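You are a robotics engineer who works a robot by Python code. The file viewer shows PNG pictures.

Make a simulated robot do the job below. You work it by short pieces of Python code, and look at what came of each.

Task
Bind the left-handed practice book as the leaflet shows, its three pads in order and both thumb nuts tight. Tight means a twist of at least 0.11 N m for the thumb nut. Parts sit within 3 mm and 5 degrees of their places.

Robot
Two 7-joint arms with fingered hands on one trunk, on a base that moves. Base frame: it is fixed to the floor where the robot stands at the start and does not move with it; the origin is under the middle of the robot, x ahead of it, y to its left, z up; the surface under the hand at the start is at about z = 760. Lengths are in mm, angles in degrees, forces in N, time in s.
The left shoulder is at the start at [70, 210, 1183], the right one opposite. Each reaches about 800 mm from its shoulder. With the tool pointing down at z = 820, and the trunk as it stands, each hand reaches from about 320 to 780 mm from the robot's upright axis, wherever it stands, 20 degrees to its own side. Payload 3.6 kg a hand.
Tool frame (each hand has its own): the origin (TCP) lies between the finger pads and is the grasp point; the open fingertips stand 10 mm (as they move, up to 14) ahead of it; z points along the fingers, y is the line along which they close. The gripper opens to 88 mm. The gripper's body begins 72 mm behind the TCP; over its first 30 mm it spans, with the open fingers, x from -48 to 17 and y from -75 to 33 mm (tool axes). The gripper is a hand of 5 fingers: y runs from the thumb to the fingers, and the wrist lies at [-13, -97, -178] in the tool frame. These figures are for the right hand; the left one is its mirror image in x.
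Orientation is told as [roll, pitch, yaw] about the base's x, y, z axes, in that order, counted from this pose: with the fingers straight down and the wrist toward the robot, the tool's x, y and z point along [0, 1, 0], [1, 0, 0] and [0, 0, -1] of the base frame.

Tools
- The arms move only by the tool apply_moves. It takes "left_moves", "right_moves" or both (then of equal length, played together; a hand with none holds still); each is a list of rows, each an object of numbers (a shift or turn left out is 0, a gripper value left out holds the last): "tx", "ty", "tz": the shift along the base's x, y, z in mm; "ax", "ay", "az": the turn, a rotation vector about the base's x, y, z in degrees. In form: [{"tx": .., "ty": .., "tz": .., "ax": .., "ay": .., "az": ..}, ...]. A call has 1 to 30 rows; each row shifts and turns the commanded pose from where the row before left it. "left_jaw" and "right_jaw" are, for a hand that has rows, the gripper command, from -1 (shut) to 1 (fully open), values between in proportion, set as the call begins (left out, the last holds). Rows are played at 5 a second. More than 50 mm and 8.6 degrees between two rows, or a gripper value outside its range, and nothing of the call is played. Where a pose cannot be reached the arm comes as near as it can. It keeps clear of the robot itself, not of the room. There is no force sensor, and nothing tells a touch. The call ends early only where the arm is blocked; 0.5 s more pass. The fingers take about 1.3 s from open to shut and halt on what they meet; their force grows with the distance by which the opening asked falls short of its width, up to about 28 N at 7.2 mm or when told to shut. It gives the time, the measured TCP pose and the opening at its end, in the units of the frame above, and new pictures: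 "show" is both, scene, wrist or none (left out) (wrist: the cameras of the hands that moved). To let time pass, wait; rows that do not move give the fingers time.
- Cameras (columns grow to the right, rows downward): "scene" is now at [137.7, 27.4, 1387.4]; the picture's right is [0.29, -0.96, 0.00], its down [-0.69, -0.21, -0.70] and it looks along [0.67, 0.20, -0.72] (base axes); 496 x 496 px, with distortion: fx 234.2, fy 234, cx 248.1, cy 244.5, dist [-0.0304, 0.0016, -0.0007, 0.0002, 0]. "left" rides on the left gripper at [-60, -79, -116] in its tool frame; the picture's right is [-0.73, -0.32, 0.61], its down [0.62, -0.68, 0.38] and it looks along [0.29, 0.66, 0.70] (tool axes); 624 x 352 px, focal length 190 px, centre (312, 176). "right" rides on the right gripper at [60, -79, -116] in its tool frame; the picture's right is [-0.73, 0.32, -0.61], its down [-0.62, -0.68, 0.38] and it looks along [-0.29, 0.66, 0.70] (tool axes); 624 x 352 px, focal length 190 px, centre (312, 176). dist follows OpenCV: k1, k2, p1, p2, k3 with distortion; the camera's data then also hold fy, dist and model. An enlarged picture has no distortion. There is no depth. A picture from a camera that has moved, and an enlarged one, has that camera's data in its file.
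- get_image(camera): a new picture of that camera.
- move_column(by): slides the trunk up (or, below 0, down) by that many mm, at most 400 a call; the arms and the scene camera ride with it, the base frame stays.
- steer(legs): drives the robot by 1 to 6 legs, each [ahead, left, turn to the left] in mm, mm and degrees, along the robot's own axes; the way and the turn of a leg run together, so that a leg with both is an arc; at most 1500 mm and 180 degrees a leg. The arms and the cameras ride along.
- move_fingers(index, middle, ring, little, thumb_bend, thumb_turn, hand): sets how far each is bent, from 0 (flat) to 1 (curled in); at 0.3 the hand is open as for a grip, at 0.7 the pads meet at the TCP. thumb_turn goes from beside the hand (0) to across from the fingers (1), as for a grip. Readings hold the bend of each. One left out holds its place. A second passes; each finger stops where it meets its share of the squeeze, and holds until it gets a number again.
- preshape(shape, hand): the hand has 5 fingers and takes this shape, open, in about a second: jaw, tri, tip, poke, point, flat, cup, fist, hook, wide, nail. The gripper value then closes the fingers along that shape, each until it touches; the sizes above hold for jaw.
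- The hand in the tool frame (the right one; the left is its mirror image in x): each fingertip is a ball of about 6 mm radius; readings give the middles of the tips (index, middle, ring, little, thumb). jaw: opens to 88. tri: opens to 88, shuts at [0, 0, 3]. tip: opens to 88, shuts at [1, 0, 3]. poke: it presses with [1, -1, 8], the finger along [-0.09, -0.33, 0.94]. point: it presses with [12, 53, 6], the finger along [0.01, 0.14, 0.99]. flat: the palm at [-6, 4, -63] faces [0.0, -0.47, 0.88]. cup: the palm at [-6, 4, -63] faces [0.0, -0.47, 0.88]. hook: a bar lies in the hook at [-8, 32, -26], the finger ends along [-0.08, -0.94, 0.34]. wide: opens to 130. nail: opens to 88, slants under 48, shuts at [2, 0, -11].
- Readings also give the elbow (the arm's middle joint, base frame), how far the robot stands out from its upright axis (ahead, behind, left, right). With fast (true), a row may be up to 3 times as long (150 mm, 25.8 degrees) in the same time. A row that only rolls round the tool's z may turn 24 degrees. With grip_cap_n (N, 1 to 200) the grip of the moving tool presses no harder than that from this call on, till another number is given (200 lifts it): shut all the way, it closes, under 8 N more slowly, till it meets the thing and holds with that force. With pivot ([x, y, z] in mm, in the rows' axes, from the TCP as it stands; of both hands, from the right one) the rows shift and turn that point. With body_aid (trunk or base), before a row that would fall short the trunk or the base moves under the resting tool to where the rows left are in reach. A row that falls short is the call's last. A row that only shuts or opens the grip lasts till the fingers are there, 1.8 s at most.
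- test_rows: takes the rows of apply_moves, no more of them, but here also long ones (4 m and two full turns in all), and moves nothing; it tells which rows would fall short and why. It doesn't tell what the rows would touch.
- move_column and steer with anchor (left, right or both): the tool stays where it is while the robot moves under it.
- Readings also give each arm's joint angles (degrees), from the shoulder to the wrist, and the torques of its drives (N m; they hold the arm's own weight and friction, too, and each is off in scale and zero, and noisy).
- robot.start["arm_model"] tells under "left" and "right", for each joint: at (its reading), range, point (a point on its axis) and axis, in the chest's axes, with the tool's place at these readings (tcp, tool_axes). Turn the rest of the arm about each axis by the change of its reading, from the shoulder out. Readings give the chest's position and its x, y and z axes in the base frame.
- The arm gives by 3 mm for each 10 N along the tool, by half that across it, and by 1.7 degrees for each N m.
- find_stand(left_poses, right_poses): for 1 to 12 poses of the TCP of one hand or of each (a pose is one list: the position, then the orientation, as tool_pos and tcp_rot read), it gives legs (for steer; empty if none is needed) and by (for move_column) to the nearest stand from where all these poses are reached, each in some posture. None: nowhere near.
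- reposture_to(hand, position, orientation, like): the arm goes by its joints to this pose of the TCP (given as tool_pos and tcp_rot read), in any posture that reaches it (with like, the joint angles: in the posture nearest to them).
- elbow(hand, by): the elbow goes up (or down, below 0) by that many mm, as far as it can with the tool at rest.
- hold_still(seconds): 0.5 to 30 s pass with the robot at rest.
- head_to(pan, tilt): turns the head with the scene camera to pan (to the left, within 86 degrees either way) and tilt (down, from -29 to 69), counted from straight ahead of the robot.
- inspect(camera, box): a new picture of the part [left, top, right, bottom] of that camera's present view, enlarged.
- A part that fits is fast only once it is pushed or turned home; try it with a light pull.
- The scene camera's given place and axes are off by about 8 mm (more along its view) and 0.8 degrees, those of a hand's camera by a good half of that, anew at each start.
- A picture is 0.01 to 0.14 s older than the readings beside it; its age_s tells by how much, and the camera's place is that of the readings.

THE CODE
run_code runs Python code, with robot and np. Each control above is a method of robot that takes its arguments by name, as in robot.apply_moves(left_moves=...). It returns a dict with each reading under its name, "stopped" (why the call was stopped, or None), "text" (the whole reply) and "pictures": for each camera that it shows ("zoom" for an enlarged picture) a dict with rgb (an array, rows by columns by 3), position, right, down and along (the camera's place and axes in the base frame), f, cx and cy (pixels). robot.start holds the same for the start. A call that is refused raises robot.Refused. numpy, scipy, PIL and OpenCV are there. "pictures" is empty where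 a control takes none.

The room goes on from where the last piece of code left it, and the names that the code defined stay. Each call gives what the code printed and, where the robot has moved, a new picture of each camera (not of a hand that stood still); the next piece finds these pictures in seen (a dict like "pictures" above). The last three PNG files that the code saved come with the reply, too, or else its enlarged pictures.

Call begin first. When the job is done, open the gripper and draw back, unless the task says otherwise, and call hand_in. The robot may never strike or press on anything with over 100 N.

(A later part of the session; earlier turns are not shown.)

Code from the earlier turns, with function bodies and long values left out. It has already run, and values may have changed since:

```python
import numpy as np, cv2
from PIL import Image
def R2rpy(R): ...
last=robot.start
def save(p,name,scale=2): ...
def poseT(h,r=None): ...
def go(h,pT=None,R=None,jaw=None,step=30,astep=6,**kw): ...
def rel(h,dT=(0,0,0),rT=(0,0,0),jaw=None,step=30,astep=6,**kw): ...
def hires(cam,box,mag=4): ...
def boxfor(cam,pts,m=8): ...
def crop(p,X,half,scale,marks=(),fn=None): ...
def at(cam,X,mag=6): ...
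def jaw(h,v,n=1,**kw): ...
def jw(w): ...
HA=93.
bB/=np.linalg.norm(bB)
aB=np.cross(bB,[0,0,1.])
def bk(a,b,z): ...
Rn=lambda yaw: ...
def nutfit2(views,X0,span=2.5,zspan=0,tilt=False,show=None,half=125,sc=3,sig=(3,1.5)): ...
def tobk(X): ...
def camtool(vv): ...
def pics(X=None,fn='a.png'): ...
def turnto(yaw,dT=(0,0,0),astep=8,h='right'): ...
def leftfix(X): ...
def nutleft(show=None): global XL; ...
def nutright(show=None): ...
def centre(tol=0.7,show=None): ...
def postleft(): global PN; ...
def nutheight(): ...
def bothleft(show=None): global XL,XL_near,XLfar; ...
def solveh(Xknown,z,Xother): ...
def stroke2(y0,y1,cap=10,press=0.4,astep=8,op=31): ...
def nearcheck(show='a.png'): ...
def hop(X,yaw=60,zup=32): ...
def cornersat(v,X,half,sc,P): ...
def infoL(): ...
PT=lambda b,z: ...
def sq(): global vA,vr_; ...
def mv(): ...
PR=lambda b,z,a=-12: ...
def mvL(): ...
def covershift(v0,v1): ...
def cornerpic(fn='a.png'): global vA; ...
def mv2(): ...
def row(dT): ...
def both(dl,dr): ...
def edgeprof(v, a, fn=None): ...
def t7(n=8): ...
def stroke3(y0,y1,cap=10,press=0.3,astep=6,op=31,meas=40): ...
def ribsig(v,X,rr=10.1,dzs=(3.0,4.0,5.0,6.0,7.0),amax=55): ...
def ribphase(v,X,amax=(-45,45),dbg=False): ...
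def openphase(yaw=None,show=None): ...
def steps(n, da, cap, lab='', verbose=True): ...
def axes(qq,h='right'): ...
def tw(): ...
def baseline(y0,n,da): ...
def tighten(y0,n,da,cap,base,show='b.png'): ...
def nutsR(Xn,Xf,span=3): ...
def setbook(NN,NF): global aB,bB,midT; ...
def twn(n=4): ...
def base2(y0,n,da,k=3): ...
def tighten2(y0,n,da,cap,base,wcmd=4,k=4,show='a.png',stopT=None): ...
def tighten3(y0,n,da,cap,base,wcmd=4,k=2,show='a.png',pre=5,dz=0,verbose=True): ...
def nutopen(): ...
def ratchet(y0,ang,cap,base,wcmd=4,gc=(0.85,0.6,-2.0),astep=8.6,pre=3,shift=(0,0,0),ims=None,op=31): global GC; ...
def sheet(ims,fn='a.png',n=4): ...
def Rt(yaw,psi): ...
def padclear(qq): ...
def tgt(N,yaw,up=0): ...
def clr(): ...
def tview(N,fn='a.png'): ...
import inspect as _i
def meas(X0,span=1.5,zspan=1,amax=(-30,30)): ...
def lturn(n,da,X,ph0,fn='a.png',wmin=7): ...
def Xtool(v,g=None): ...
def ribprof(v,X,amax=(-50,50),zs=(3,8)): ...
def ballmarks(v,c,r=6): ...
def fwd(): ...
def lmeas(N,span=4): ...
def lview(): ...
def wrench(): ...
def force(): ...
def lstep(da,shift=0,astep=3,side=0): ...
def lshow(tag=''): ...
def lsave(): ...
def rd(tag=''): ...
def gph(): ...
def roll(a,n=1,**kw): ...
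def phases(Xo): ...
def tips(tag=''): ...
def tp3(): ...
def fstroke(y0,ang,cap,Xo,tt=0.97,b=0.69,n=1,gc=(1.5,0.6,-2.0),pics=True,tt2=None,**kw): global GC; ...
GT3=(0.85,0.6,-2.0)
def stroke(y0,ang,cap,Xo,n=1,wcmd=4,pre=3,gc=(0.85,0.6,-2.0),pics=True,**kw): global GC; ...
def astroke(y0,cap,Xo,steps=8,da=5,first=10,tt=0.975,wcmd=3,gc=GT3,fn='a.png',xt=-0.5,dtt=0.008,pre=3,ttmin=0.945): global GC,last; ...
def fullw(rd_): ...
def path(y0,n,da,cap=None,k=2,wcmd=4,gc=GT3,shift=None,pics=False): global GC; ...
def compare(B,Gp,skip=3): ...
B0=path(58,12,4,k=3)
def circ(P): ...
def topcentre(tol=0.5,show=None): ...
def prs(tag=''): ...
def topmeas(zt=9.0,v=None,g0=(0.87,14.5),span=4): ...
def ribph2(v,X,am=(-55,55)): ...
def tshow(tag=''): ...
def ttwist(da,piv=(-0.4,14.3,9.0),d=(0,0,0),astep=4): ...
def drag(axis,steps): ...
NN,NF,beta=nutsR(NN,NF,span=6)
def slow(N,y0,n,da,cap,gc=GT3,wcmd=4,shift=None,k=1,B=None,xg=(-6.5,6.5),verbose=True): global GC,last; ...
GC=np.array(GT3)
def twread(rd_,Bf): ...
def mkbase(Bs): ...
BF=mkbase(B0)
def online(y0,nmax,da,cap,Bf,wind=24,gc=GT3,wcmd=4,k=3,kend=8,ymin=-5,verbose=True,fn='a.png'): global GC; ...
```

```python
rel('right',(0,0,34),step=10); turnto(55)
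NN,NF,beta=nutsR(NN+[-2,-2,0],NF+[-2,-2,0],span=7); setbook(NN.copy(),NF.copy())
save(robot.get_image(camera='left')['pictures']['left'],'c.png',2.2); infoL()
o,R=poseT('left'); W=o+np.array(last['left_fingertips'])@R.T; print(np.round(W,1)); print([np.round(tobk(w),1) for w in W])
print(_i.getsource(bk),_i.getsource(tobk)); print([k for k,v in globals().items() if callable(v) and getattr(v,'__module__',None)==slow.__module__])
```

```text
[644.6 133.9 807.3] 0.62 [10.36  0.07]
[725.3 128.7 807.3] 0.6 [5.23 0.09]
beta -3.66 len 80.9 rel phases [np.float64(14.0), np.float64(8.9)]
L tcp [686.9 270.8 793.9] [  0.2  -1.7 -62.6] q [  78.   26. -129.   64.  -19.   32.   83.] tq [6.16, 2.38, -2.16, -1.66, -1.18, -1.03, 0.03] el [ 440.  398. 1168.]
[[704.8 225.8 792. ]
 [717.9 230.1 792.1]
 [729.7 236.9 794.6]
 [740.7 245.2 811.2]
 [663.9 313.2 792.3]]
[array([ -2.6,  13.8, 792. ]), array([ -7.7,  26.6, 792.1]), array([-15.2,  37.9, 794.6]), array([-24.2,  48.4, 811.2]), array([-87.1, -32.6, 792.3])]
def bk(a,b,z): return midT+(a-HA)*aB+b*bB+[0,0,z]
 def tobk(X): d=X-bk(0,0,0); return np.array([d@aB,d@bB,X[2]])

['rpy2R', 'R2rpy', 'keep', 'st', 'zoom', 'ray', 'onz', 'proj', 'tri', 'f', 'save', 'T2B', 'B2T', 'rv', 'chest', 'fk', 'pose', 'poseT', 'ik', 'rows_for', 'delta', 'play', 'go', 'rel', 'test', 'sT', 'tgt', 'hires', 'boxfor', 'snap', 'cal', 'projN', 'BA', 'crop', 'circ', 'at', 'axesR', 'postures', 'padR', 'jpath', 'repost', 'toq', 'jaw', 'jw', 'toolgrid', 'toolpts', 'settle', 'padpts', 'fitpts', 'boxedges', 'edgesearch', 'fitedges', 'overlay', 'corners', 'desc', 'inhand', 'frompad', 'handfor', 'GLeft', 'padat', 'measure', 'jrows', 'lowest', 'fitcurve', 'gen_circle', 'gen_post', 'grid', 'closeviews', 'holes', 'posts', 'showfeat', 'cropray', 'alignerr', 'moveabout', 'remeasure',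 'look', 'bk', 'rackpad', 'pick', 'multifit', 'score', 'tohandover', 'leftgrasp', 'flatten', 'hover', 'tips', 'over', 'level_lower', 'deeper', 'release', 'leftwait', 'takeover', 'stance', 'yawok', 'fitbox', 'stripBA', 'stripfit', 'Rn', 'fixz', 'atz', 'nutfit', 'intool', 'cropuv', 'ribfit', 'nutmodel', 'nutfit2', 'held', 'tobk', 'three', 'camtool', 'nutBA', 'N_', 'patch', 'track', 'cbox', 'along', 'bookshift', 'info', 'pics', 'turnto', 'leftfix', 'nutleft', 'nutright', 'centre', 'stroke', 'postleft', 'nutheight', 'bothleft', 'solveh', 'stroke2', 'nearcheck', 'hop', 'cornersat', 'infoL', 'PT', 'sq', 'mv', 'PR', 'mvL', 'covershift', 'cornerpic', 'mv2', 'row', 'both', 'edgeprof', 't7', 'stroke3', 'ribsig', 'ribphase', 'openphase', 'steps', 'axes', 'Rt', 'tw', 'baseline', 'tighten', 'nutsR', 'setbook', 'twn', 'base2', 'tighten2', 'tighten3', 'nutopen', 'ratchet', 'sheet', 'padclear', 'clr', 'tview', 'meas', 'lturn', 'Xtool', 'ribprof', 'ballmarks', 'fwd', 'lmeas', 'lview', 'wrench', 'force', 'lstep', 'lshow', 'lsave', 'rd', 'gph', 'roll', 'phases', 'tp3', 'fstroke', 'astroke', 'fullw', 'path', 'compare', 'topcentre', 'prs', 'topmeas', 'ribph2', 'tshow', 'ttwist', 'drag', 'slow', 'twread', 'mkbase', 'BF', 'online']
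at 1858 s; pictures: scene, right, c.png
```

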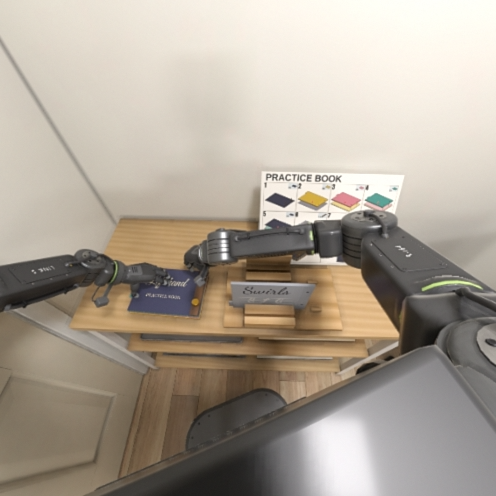

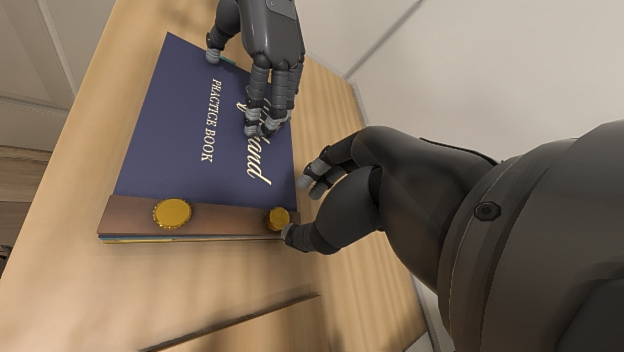

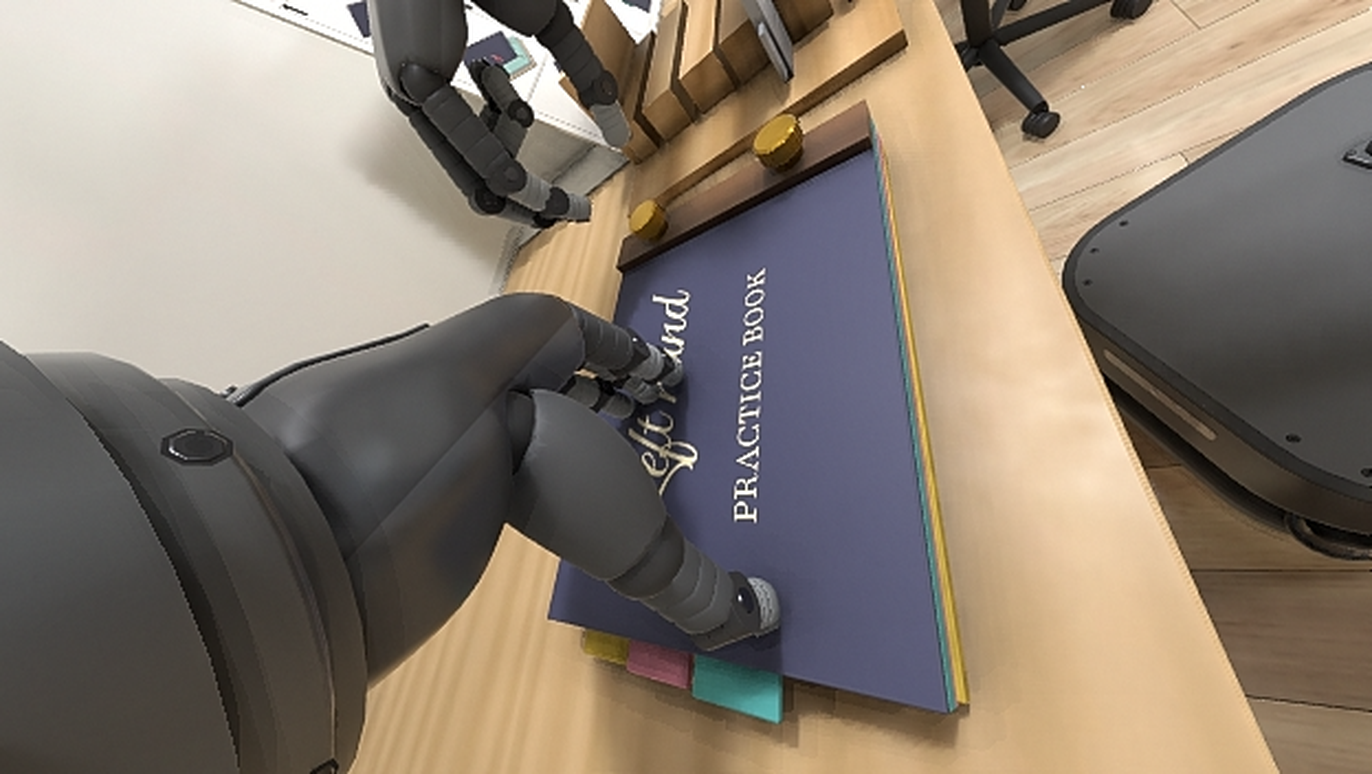

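```python
rel('left',(0,0,10),step=3); rel('left',(0,0,28),step=8); infoL()
NN,NF,beta=nutsR(NN,NF,span=4)
turnto(38); o,R=poseT('right'); go('right',np.array([(o[0]+NN[0])/2,NN[1],o[2]]),Rn(36),step=20); c=clr()
go('right',np.array([NN[0],NN[1],o[2]]),Rn(35),step=20); c=clr()
assert min(c[:3])>58
GC=np.array(GT3); hop(NN,yaw=35,zup=0); clr(); print(centre(0.5,'a.png'))
```

```text
L tcp [685.9 273.2 822.9] [  0.1  -0.9 -62. ] q [  84.   28. -132.   71.  -20.   30.   88.] tq [14.94, 1.17, 4.96, -0.75, 0.26, 0.22, 0.04] el [ 435.  406. 1200.]
[644.8 132.8 807.3] 0.65 [10.28  0.06]
[724.6 128.1 807.3] 0.6 [5.3  0.08]
beta -3.35 len 79.9 rel phases [np.float64(13.6), np.float64(8.7)]
q [ 51.  26. -87. 102.  18. -68.  71.] clear (111, 72, 130, array([ 632., -223., 1068.]), array([ 612.,   64., 1019.]))
q [ 49.  25. -89. 108.  14. -75.  76.] clear (128, 84, 156, array([ 625., -219., 1058.]), array([ 569.,   66., 1021.]))
hop [ 1.2  0.5 10.5] 0.7
q [ 46.  24. -90. 102.  11. -71.  77.] clear (101, 79, 149, array([ 613., -217., 1044.]), array([570.,  66., 984.]))
(array([ 0.3,  0.2, -1.2]), np.float64(0.73))
at 1870 s; pictures: scene, right, left, a.png
```

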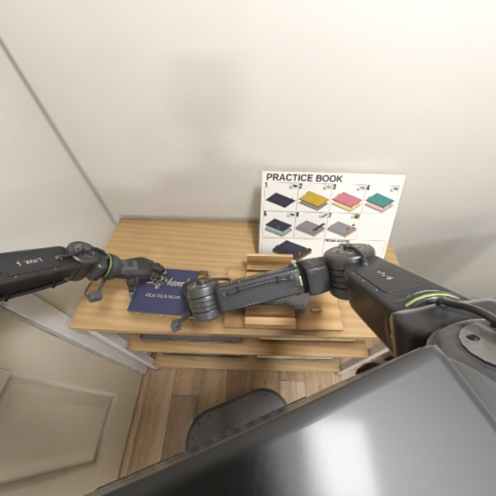

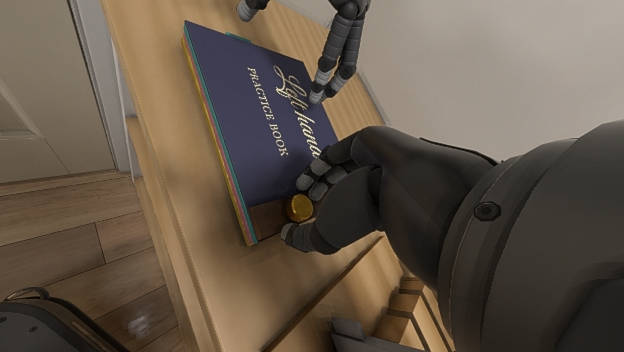

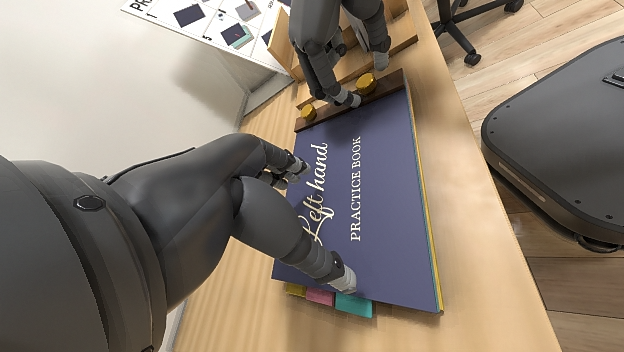

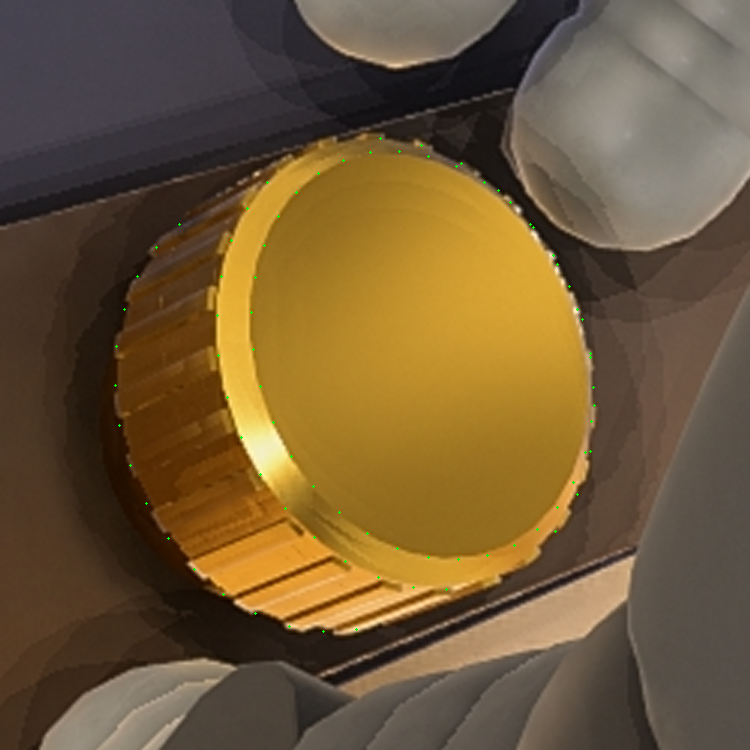

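```python
jaw('right',jw(6),n=4,grip_cap_n=9); print(tp3())
Xf=NF.copy(); b=beta
for k in range(2):
    rel('right',(32,0.5,0),(0,0,8),step=3); print(tp3()); c=clr(); o,R=poseT('right')
    b+=10; Xf=np.array([o[0]+80*np.cos(np.radians(b)),o[1]+80*np.sin(np.radians(b)),807.3])
    v=at('left',Xf); x,s=nutfit2(v,Xf,span=9,sig=(3,1)); Xf=x[:3]; b=np.degrees(np.arctan2(*(Xf-o)[1::-1])); print('near',np.round(o,1),'far',np.round(Xf,1),'%.2f beta %.1f'%(s,b))
    if min(c[:3])<58 or last['right_fingertips'][4][1]>-8: break
jaw('right',jw(31),n=3); print(nutopen())
save(robot.get_image(camera='left')['pictures']['left'],'b.png',2.2)
```

```text
i(7.8 11.0 3.7) m(-7.5 12.2 2.4) t(-0.3 -13.6 2.7)
i(7.8 11.0 3.7) m(-8.0 10.8 3.4) t(-1.1 -14.8 1.8)
q [ 51.  26. -91.  98.  17. -60.  68.] clear (81, 55, 117, array([ 629., -225., 1066.]), array([613.,  56., 987.]))
near [675.9 131.  807. ] far [755.8 138.7 807.3] 0.58 beta 5.5
(array([ 0.485, -0.637, -2.133]), array([[-0.683,  0.731, -0.005],
       [ 0.731,  0.683, -0.008],
       [-0.003, -0.009, -1.   ]]), np.float64(0.6989525045150764), np.float64(3.9732992646312737))
at 1876 s; pictures: scene, right, b.png
```

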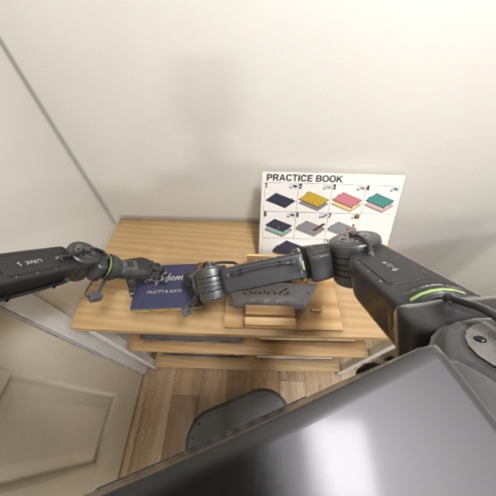

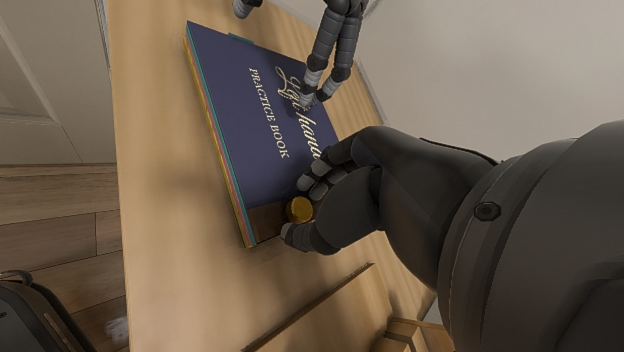

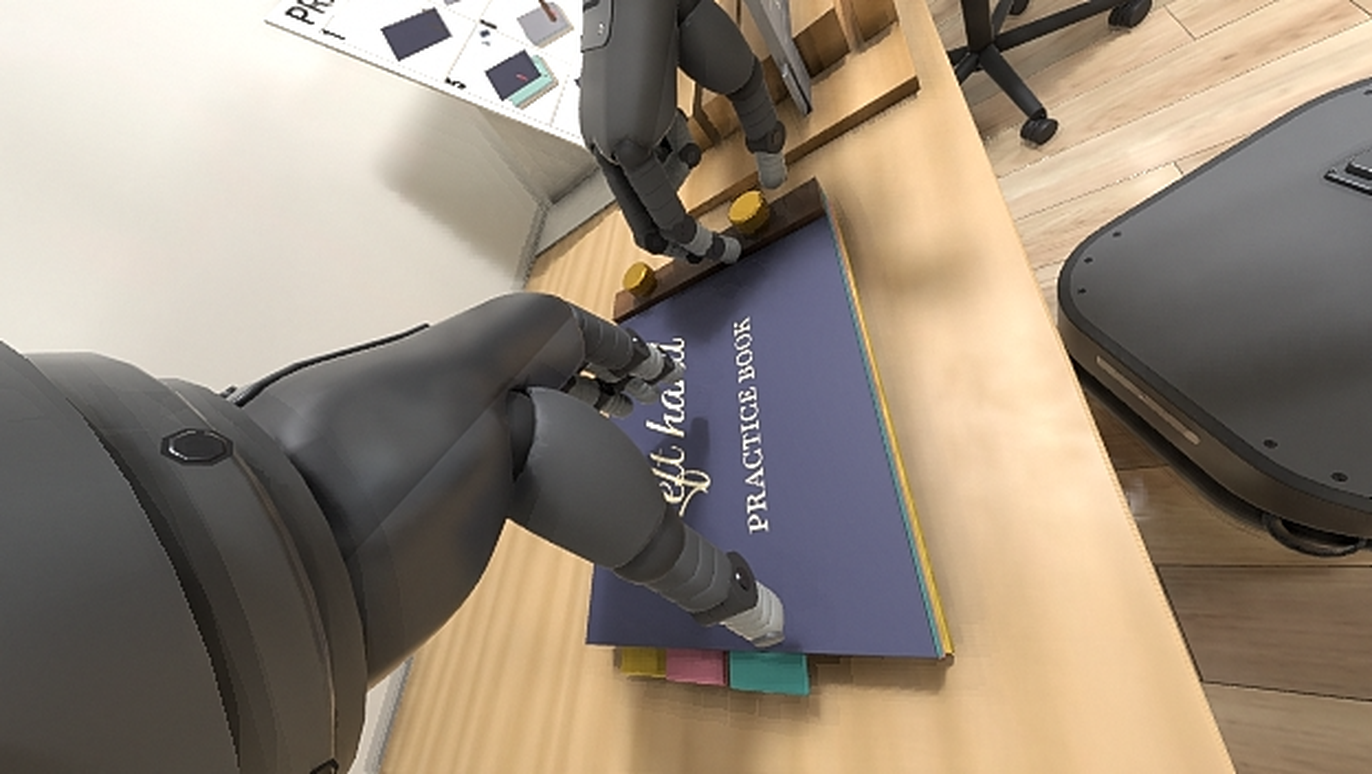

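```python
NN=np.array([676.,131.5,807.3]); NF=Xf.copy()
q0=np.array(last['right_joint angles'])
for u,v_ in ((676,131.5),(692,133),(708,134),(708,142)):
    for y in (20,35,50,60):
        pw=np.array([u,v_,807.])+Rn(y)@np.array([-13,-97,-178.]); P=np.array([u,v_,807.]); pts=P+np.linspace(0.3,1,30)[:,None]*(pw-P)
        cl=np.stack([np.full(30,649.),np.clip(pts[:,1],-183,27),np.minimum(pts[:,2],918)],1); print(u,v_,y,'%.0f'%np.linalg.norm(pts-cl,axis=1).min(),end=' | ')
    print()
v=hires('left',[300,0,420,70],5); save(v,'a.png',2)
```

```text
676 131.5 20 81 | 676 131.5 35 64 | 676 131.5 50 49 | 676 131.5 60 43 | 
692 133 20 77 | 692 133 35 61 | 692 133 50 50 | 692 133 60 47 | 
708 134 20 76 | 708 134 35 62 | 708 134 50 54 | 708 134 60 55 | 
708 142 20 84 | 708 142 35 69 | 708 142 50 60 | 708 142 60 60 |
at 1876 s; pictures: a.png
```

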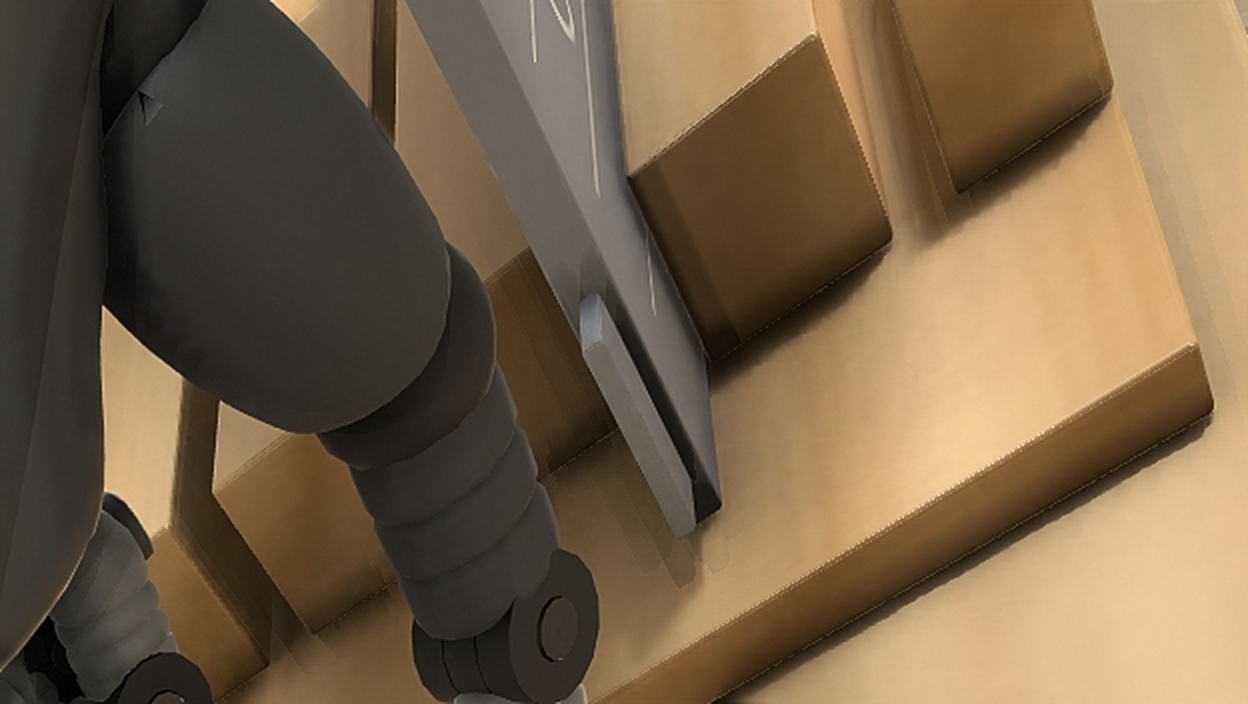

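```python
turnto(35); print(centre(0.7)); jaw('right',jw(6),n=4,grip_cap_n=9)
rel('right',(32,4,0),(0,0,8),step=3); print(tp3()); c=clr(); o,R=poseT('right')
jaw('right',jw(31),n=3); g,R,s,p=nutopen(); print(np.round(g-GC,1),s,p)
b=14; Xf=np.array([o[0]+80*np.cos(np.radians(b)),o[1]+80*np.sin(np.radians(b)),807.3])
v=at('left',Xf); x,s=nutfit2(v,Xf,span=9,sig=(3,1)); NF=x[:3]; NN=np.array([o[0],o[1],807.3]); setbook(NN.copy(),NF.copy()); print(NN,NF,s,np.degrees(np.arctan2(bB[1],bB[0])),'centre',bk(0,0,0))
o,R=poseT('left'); W=o+np.array(last['left_fingertips'])@R.T; print([np.round(tobk(w),1) for w in W], HA)
save(robot.get_image(camera='left')['pictures']['left'],'c.png',2.2)
```

```text
(array([-0.7, -1.5,  0.3]), np.float64(0.68))
i(6.8 11.5 3.5) m(-7.5 11.6 2.8) t(0.0 -13.8 2.9)
q [ 52.  26. -90.  93.  20. -56.  65.] clear (74, 57, 106, array([ 635., -220., 1071.]), array([642.,  60., 985.]))
[-0.2  0.9  0.9] 0.7263362458124765 11.69580449173457
[706.959 136.774 807.3  ] [786.464 154.991 807.3  ] 0.379358595166464 12.905427890726488 centre [725.941 236.533   0.   ]
[array([  2.9, -22.6, 820.3]), array([ -0. ,  -8.9, 819.3]), array([ -2.5,   4.1, 822.7]), array([ -8.1,  16.7, 839.4]), array([-92.4, -44. , 821.2])] 93.0
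at 1884 s; pictures: scene, right, c.png
```

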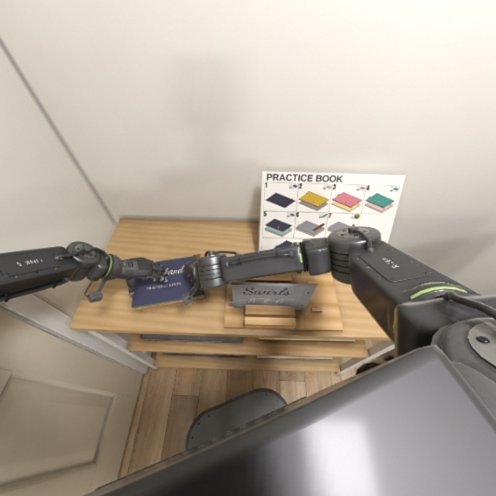

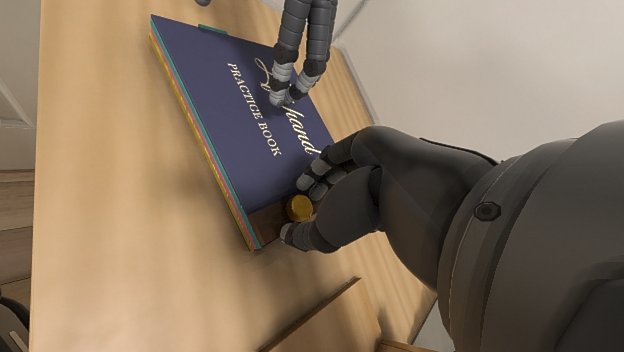

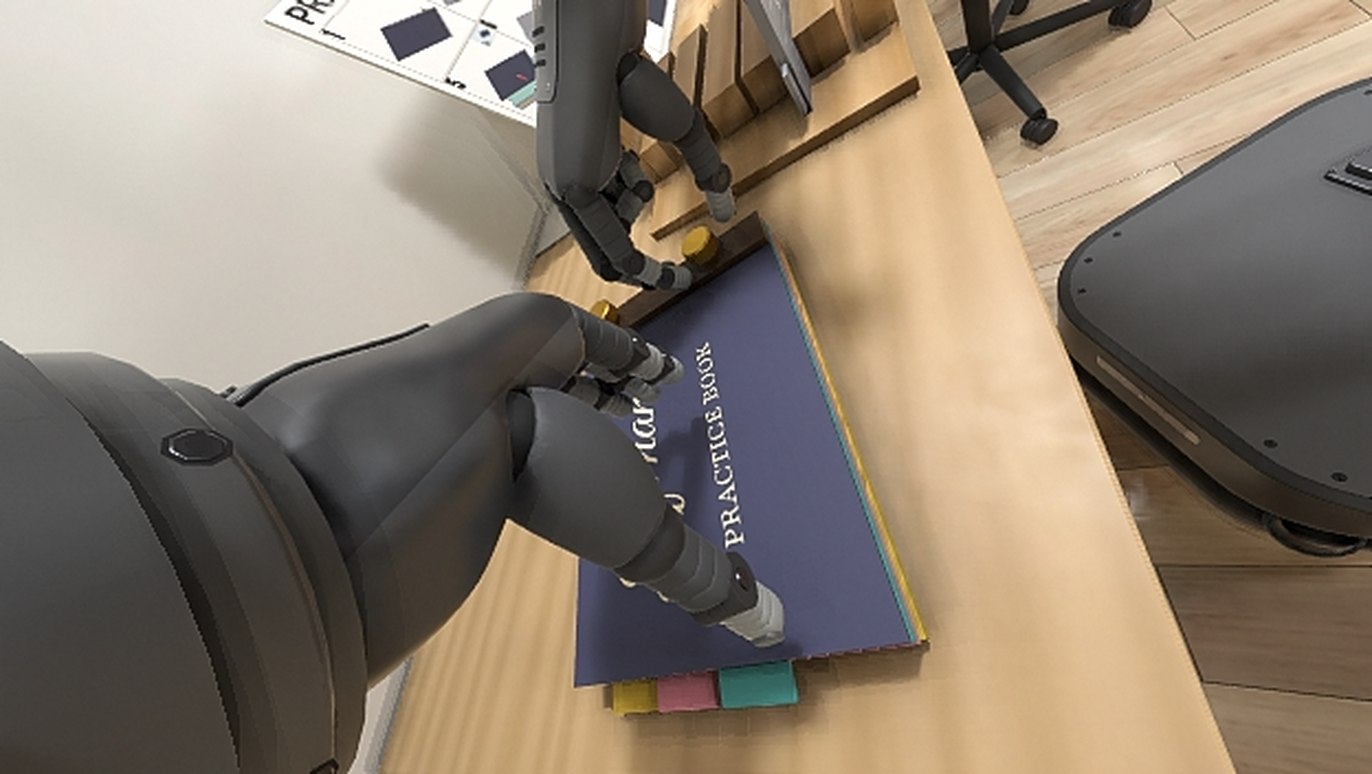

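```python
rel('left',aB*7+bB*14,step=8); o,R=poseT('left'); rel('left',(0,0,798-o[2]),step=6); rel('left',(0,0,-11.5),step=2); infoL()
B1=path(58,12,4,k=3); BN=mkbase(B1); print(BN(54),BN(10)); turnto(58); clr()
save(robot.get_image(camera='left')['pictures']['left'],'a.png',2)
```

```text
L tcp [702.5 269.6 794.2] [  0.3  -2.  -62.1] q [  77.   24. -128.   59.  -18.   33.   84.] tq [5.97, -0.09, 0.19, 0.11, -0.78, -0.5, -0.11] el [ 448.  381. 1161.]
[-0.262  0.249  0.049] [-0.463 -0.01   0.049]
q [ 58.  28. -95.  90.  31. -42.  49.] clear (71, 53, 79, array([ 646., -226., 1092.]), array([667.,  45., 985.]))
at 1910 s; pictures: scene, right, left, a.png
```

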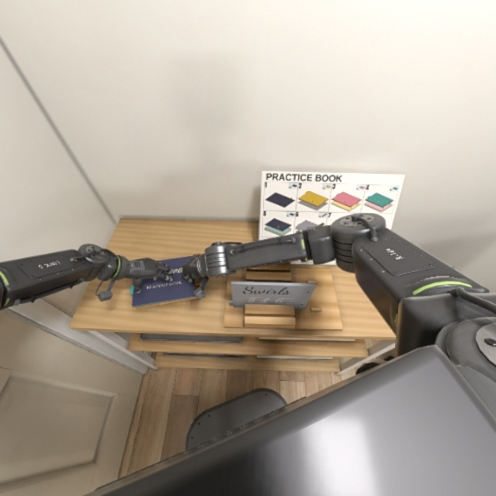

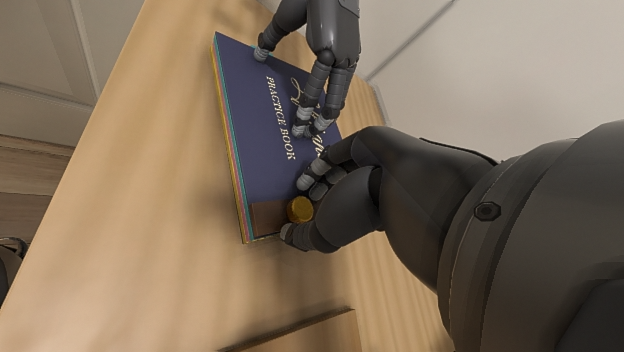

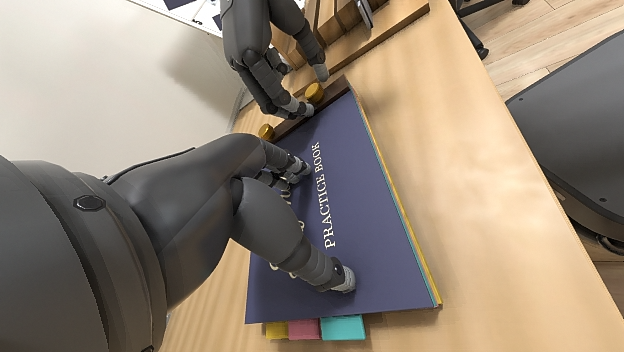

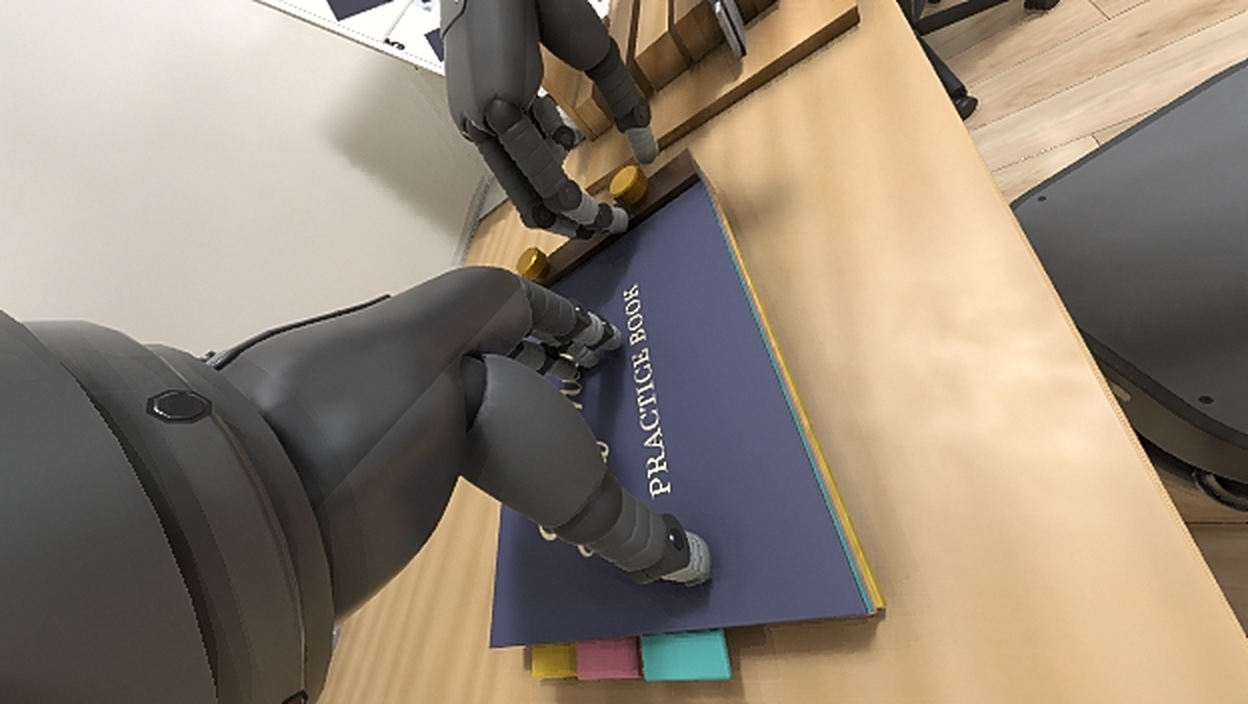

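```python
tn=0
for y0,cap in ((58,19),(50,18),(56,19)):
    r=online(y0,12,4,cap,BN,wind=22,k=2,kend=6,ymin=6,fn='b.png')
    if r is None: break
    tn+=r[0]
print(tn)
```

```text
hand  4 nut  -1.1 (0.18) F  4.1  3.3 T 0.027 i(7.3 11.9 3.6) m(-7.3 9.5 2.4) t(-1.9 -12.4 2.2) [2.8 1.3]
  hand  8 nut   1.7 (0.16) F  3.0  2.0 T 0.105 i(7.3 11.9 3.6) m(-5.7 10.1 2.9) t(-1.9 -12.4 2.2) [3.  1.4]
  hand 12 nut  -0.5 (0.25) F  4.0  1.7 T 0.146 i(7.3 11.9 3.6) m(-5.7 10.1 2.9) t(-1.9 -12.4 2.2) [3.  1.2]
  hand 16 nut   7.0 (0.08) F  2.1  2.9 T 0.124 i(8.4 11.2 3.0) m(-5.7 10.1 2.9) t(3.2 -13.0 3.1) [2.  0.9]
  hand 20 nut  15.8 (0.27) F  1.8  2.5 T 0.135 i(8.0 10.0 2.0) m(-6.3 11.4 3.0) t(1.1 -13.5 3.3) [1.1 1. ]
  hand 24 nut  15.7 (0.24) F -0.3  2.1 T 0.147 i(7.8 10.8 3.4) m(-7.9 10.7 3.7) t(0.1 -13.0 2.0) [0.7 1.4]
  hand 28 nut  15.3 (0.19) F -0.2  3.5 T 0.140 i(7.8 10.8 3.4) m(-8.4 7.9 3.5) t(0.1 -13.0 2.0) [1.6 1.7]
  hand 32 nut  16.2 (0.22) F  0.9  4.0 T 0.131 i(7.8 10.8 3.4) m(-8.9 10.3 3.3) t(-0.4 -12.7 1.8) [1.2 1.5]
  hand 36 nut  17.4 (0.21) F  1.2  4.6 T 0.176 i(7.6 10.7 3.3) m(-8.9 10.3 3.3) t(-2.0 -13.2 1.6) [0.8 1.2]
  hand 40 nut  15.7 (0.19) F  2.4  2.7 T 0.198 i(7.5 11.8 3.1) m(-8.9 8.8 2.7) t(-0.6 -13.3 1.7) [2.3 1. ]
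  end twist 0.177 +- 0.015 F [2.8 2.5] [-1.2, -13.1, 2.6]
cap 19: hand 40, nut turned 17.1 (tracked 15.7) T [0.03 0.1  0.15 0.12 0.13 0.15 0.14 0.13 0.18 0.2 ] [-0.4  0.4  1.5] 0.69 ph 9.8
  hand  4 nut   0.7 (0.10) F  0.2  0.1 T -0.012 i(8.7 11.4 2.9) m(-7.1 11.1 3.1) t(0.3 -13.1 2.0) [0.5 1.3]
  hand  8 nut  -2.4 (0.19) F -0.4 -0.3 T -0.000 i(8.7 11.4 2.9) m(-7.6 11.0 3.1) t(-0.4 -12.8 2.1) [0.4 1.5]
  hand 12 nut  -2.1 (0.16) F -0.8 -0.9 T 0.085 i(8.7 11.4 2.9) m(-5.9 11.5 3.1) t(-0.6 -13.3 1.8) [1.2 1.5]
  hand 16 nut  -1.9 (0.27) F -0.3 -1.2 T 0.057 i(7.1 9.8 2.4) m(-5.9 11.5 3.1) t(-1.2 -13.1 2.0) [0.9 1.1]
  hand 20 nut  -3.5 (0.26) F  2.0  0.2 T 0.055 i(8.0 12.0 2.5) m(-9.6 8.5 2.4) t(-1.2 -13.1 2.0) [1.2 2.2]
  end twist 0.077 +- 0.013 F [2.  0.9] [-1.2, -13.1, 2.0]
cap 18: hand 20, nut turned 0.7 (tracked -3.5) T [-0.01 -0.    0.08  0.06  0.06] [-0.2  0.6 -0.6] 0.70 ph 9.4
  hand  4 nut  -1.9 (0.16) F  2.8  2.7 T 0.057 i(9.0 12.3 3.2) m(-7.1 9.8 4.2) t(0.4 -12.9 2.2) [3.1 1.4]
  hand  8 nut  -0.4 (0.15) F  2.1  3.2 T 0.034 i(6.8 12.3 3.0) m(-7.1 9.8 4.2) t(-0.2 -12.6 3.4) [2.8 0.8]
  hand 12 nut  -3.5 (0.05) F  1.4  4.2 T 0.091 i(6.8 12.3 3.0) m(-7.1 9.8 4.2) t(2.8 -13.2 2.2) [2.2 0.6]
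  hand 16 nut  -1.8 (0.25) F  2.4  3.1 T 0.182 i(7.5 11.1 2.2) m(-6.1 11.2 3.0) t(1.4 -13.3 2.4) [1.7 0.6]
  hand 20 nut   0.0 (0.17) F  0.9  1.5 T 0.074 i(7.5 11.1 2.2) m(-5.5 10.7 4.0) t(0.0 -13.3 1.9) [1.6 1. ]
  hand 24 nut  -1.6 (0.25) F  1.9  2.1 T 0.118 i(8.2 12.3 3.3) m(-6.3 9.7 2.4) t(-0.3 -13.6 2.4) [2.8 0.8]
  end twist 0.158 +- 0.015 F [3.3 2.4] [2.1, -12.3, 1.1]
cap 19: hand 24, nut turned 0.4 (tracked -1.6) T [0.06 0.03 0.09 0.18 0.07 0.12] [0.1 0.1 1.1] 0.68 ph 9.0
18.240503390092513
at 1977 s; pictures: scene, right, b.png
```

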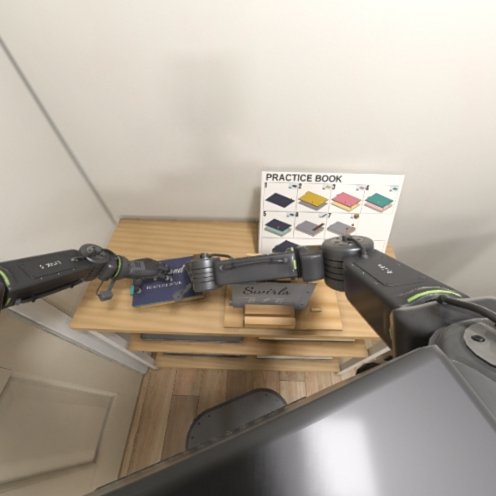

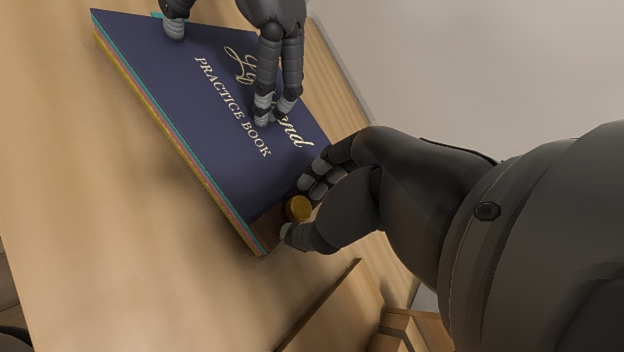

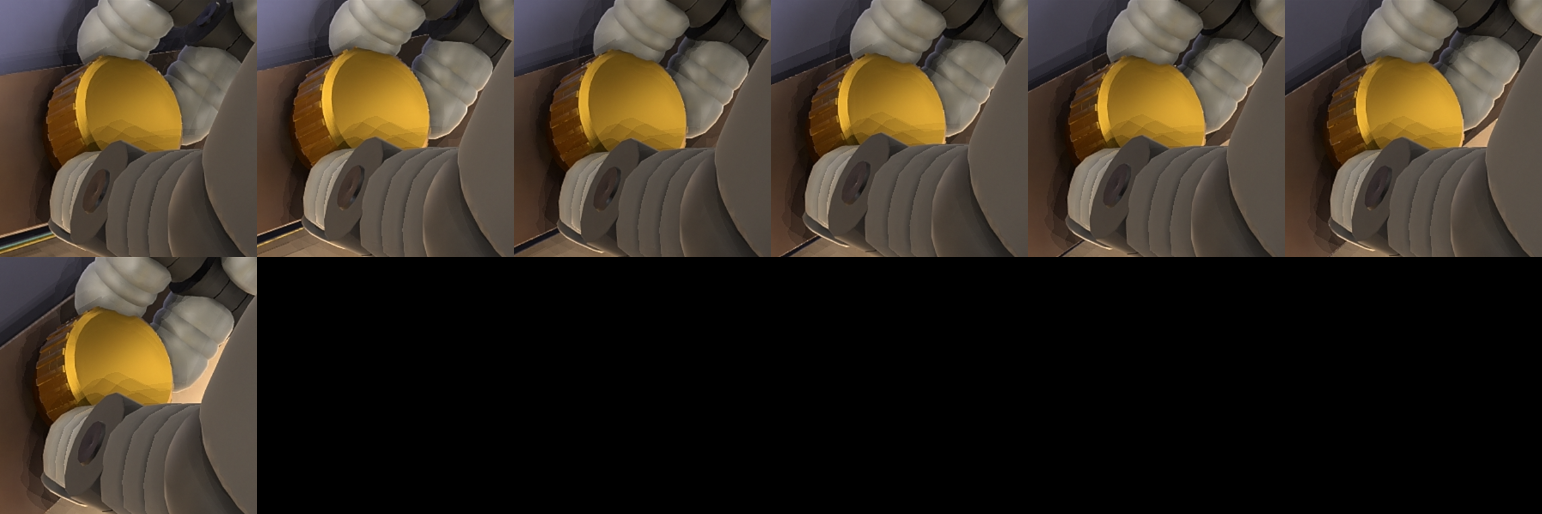

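```python
for y0,cap in ((60,18),(46,19),(53,17),(40,18)):
    r=online(y0,13,4,cap,BN,wind=26,k=2,kend=6,ymin=4,fn='a.png')
    if r is None or not r[2]: break
    tn+=r[0]
print(tn)
```

```text
hand  4 nut   0.2 (0.13) F  1.6 -0.5 T 0.062 i(7.0 11.0 3.1) m(-7.7 11.3 3.3) t(-1.4 -12.7 2.0) [1.4 0.4]
  hand  8 nut  -1.4 (0.16) F  1.6  0.9 T 0.112 i(6.2 11.0 2.3) m(-7.5 10.3 3.2) t(-1.8 -13.5 2.4) [1.4 0.3]
  hand 12 nut   0.5 (0.15) F  2.5  2.0 T 0.066 i(7.0 11.9 3.3) m(-6.8 10.7 2.8) t(-0.2 -12.8 2.2) [2.2 0.3]
  hand 16 nut   0.4 (0.19) F  3.6  0.9 T 0.151 i(6.6 11.5 3.0) m(-6.8 10.7 2.8) t(-1.9 -12.7 1.9) [1.9 0.3]
  hand 20 nut   7.5 (0.15) F  0.5  0.9 T 0.155 i(6.6 11.5 3.0) m(-7.3 10.6 2.7) t(2.2 -13.2 1.9) [1.3 0.2]
  hand 24 nut  15.4 (0.27) F -0.2  1.3 T 0.118 i(7.1 10.9 3.4) m(-7.3 10.6 2.7) t(0.3 -13.1 1.8) [0.8 0.5]
  hand 28 nut  16.3 (0.26) F -1.1  1.0 T 0.060 i(7.7 10.1 2.8) m(-6.7 11.5 2.8) t(-1.1 -12.9 1.7) [0.5 0.4]
  hand 32 nut  14.0 (0.27) F -1.0  1.6 T 0.069 i(7.7 10.1 2.8) m(-6.7 11.5 2.8) t(-2.1 -13.0 1.9) [0.4 0.5]
  hand 36 nut  15.3 (0.30) F -1.6  0.9 T 0.189 i(6.9 12.1 3.6) m(-7.9 10.4 3.0) t(-1.1 -13.3 2.0) [0.9 1. ]
  hand 40 nut  16.3 (0.21) F -1.1  1.5 T 0.199 i(8.2 11.3 3.3) m(-8.3 11.1 3.3) t(-1.1 -13.3 2.0) [1.  0.9]
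  thumb off at 44 [11.2, 4.7, -3.8]
cap 18: hand 44, nut turned 20.3 (tracked 16.3) T [0.06 0.11 0.07 0.15 0.15 0.12 0.06 0.07 0.19 0.2 ] [ 0.2 -1.5  0.6] 0.69 ph 3.6
18.240503390092513
at 2005 s; pictures: scene, right, a.png
```

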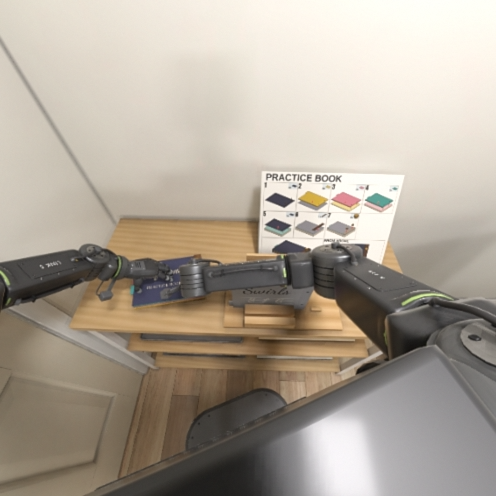

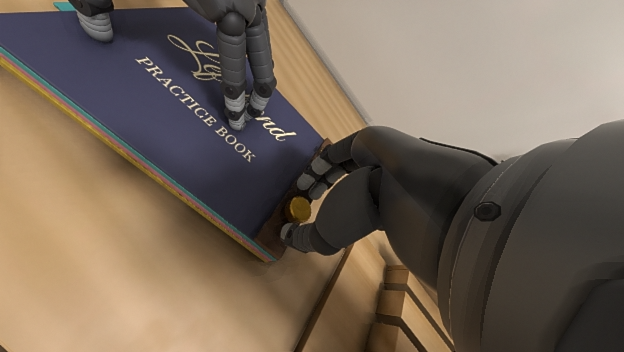

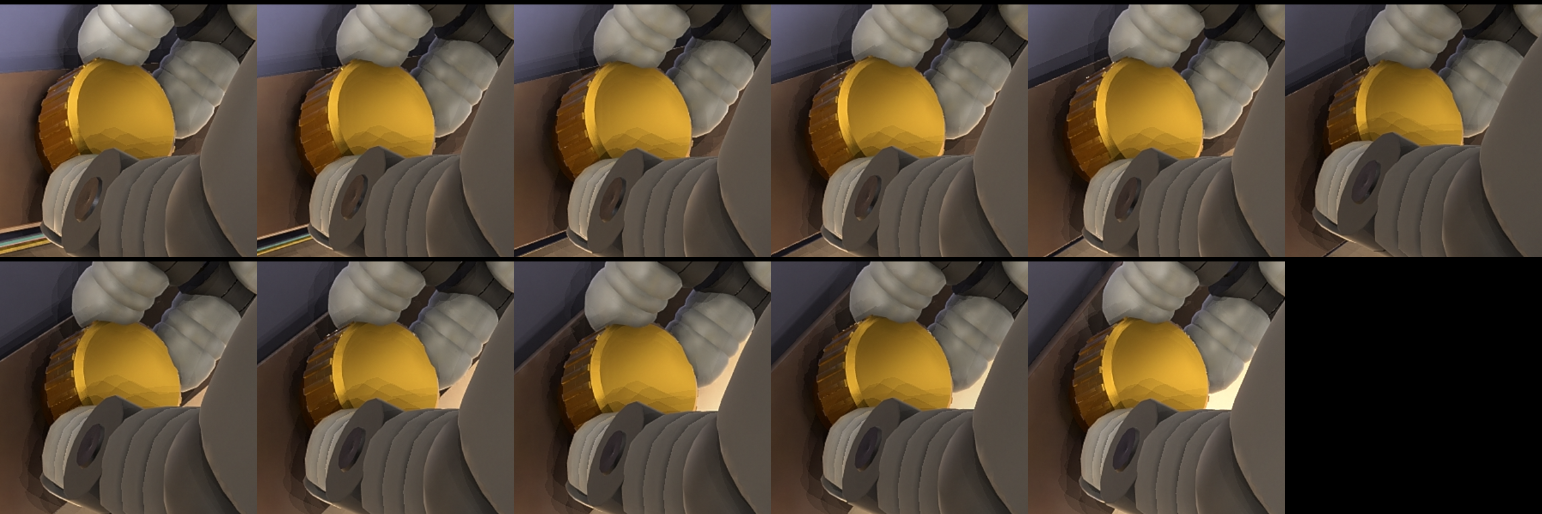

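```python
turnto(40); rel('right',(0,0,34),step=10); turnto(58)
o,R=poseT('right'); go('right',np.array([NF[0]-3,NF[1]-3,o[2]]),Rn(58),step=20)
NN,NF,beta=nutsR(NN+[-1,-2,0],NF+[-2,-4,0],span=7); setbook(NN.copy(),NF.copy())
GC=np.array(GT3); hop(NF,yaw=58,zup=0)
B2=path(58,10,4,k=3); BF2=mkbase(B2); print(BF2(54),BF2(20))
for y0,cap in ((60,18),(54,19)):
    r=online(y0,11,4,cap,BF2,wind=23,k=2,kend=8,ymin=12,fn='b.png')
    if r is None or not r[2]: break
```

```text
[707.7 136.6 807.3] 0.63 [3.55 0.1 ]
[786.7 152.9 807.3] 0.58 [5.32 0.12]
beta 11.72 len 80.6 rel phases [np.float64(6.8), np.float64(8.6)]
hop [ 1.2 -2.4 11.7] 0.6
[-0.128  0.359  0.039] [-0.392  0.096  0.039]
  hand  4 nut  -0.0 (0.26) F  0.3 -0.6 T -0.034 i(7.9 10.6 3.3) m(-7.8 11.1 3.6) t(-0.8 -13.2 1.8) [0.1 1.6]
  hand  8 nut   0.9 (0.39) F -0.7 -0.1 T -0.022 i(6.7 10.9 2.2) m(-7.8 11.1 3.6) t(-0.7 -12.8 2.7) [-0.   1.4]
  hand 12 nut   1.7 (0.39) F -1.5 -0.2 T 0.117 i(5.4 10.9 2.9) m(-6.7 11.8 3.9) t(-0.7 -12.8 2.7) [0.  0.9]
  hand 16 nut   2.6 (0.45) F -1.9 -1.3 T 0.147 i(5.4 10.9 2.9) m(-6.7 12.1 3.2) t(-0.6 -12.6 2.4) [-0.1  1. ]
  hand 20 nut   4.6 (0.16) F -1.4  1.2 T 0.115 i(7.7 9.8 2.9) m(-6.9 10.5 3.5) t(-0.6 -12.6 2.4) [0.2 1. ]
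  hand 24 nut   4.0 (0.19) F  1.7  1.2 T 0.174 i(8.3 10.3 2.8) m(-7.4 10.9 2.9) t(-0.6 -12.6 2.4) [0.3 1.1]
  thumb off at 28 [9.7, 2.8, -1.9]
cap 18: hand 28, nut turned 0.5 (tracked 4.0) T [-0.03 -0.02  0.12  0.15  0.12  0.17] [-0.8 -1.8 -1.4] 0.70 ph 4.8
at 2060 s; pictures: scene, right, b.png
```

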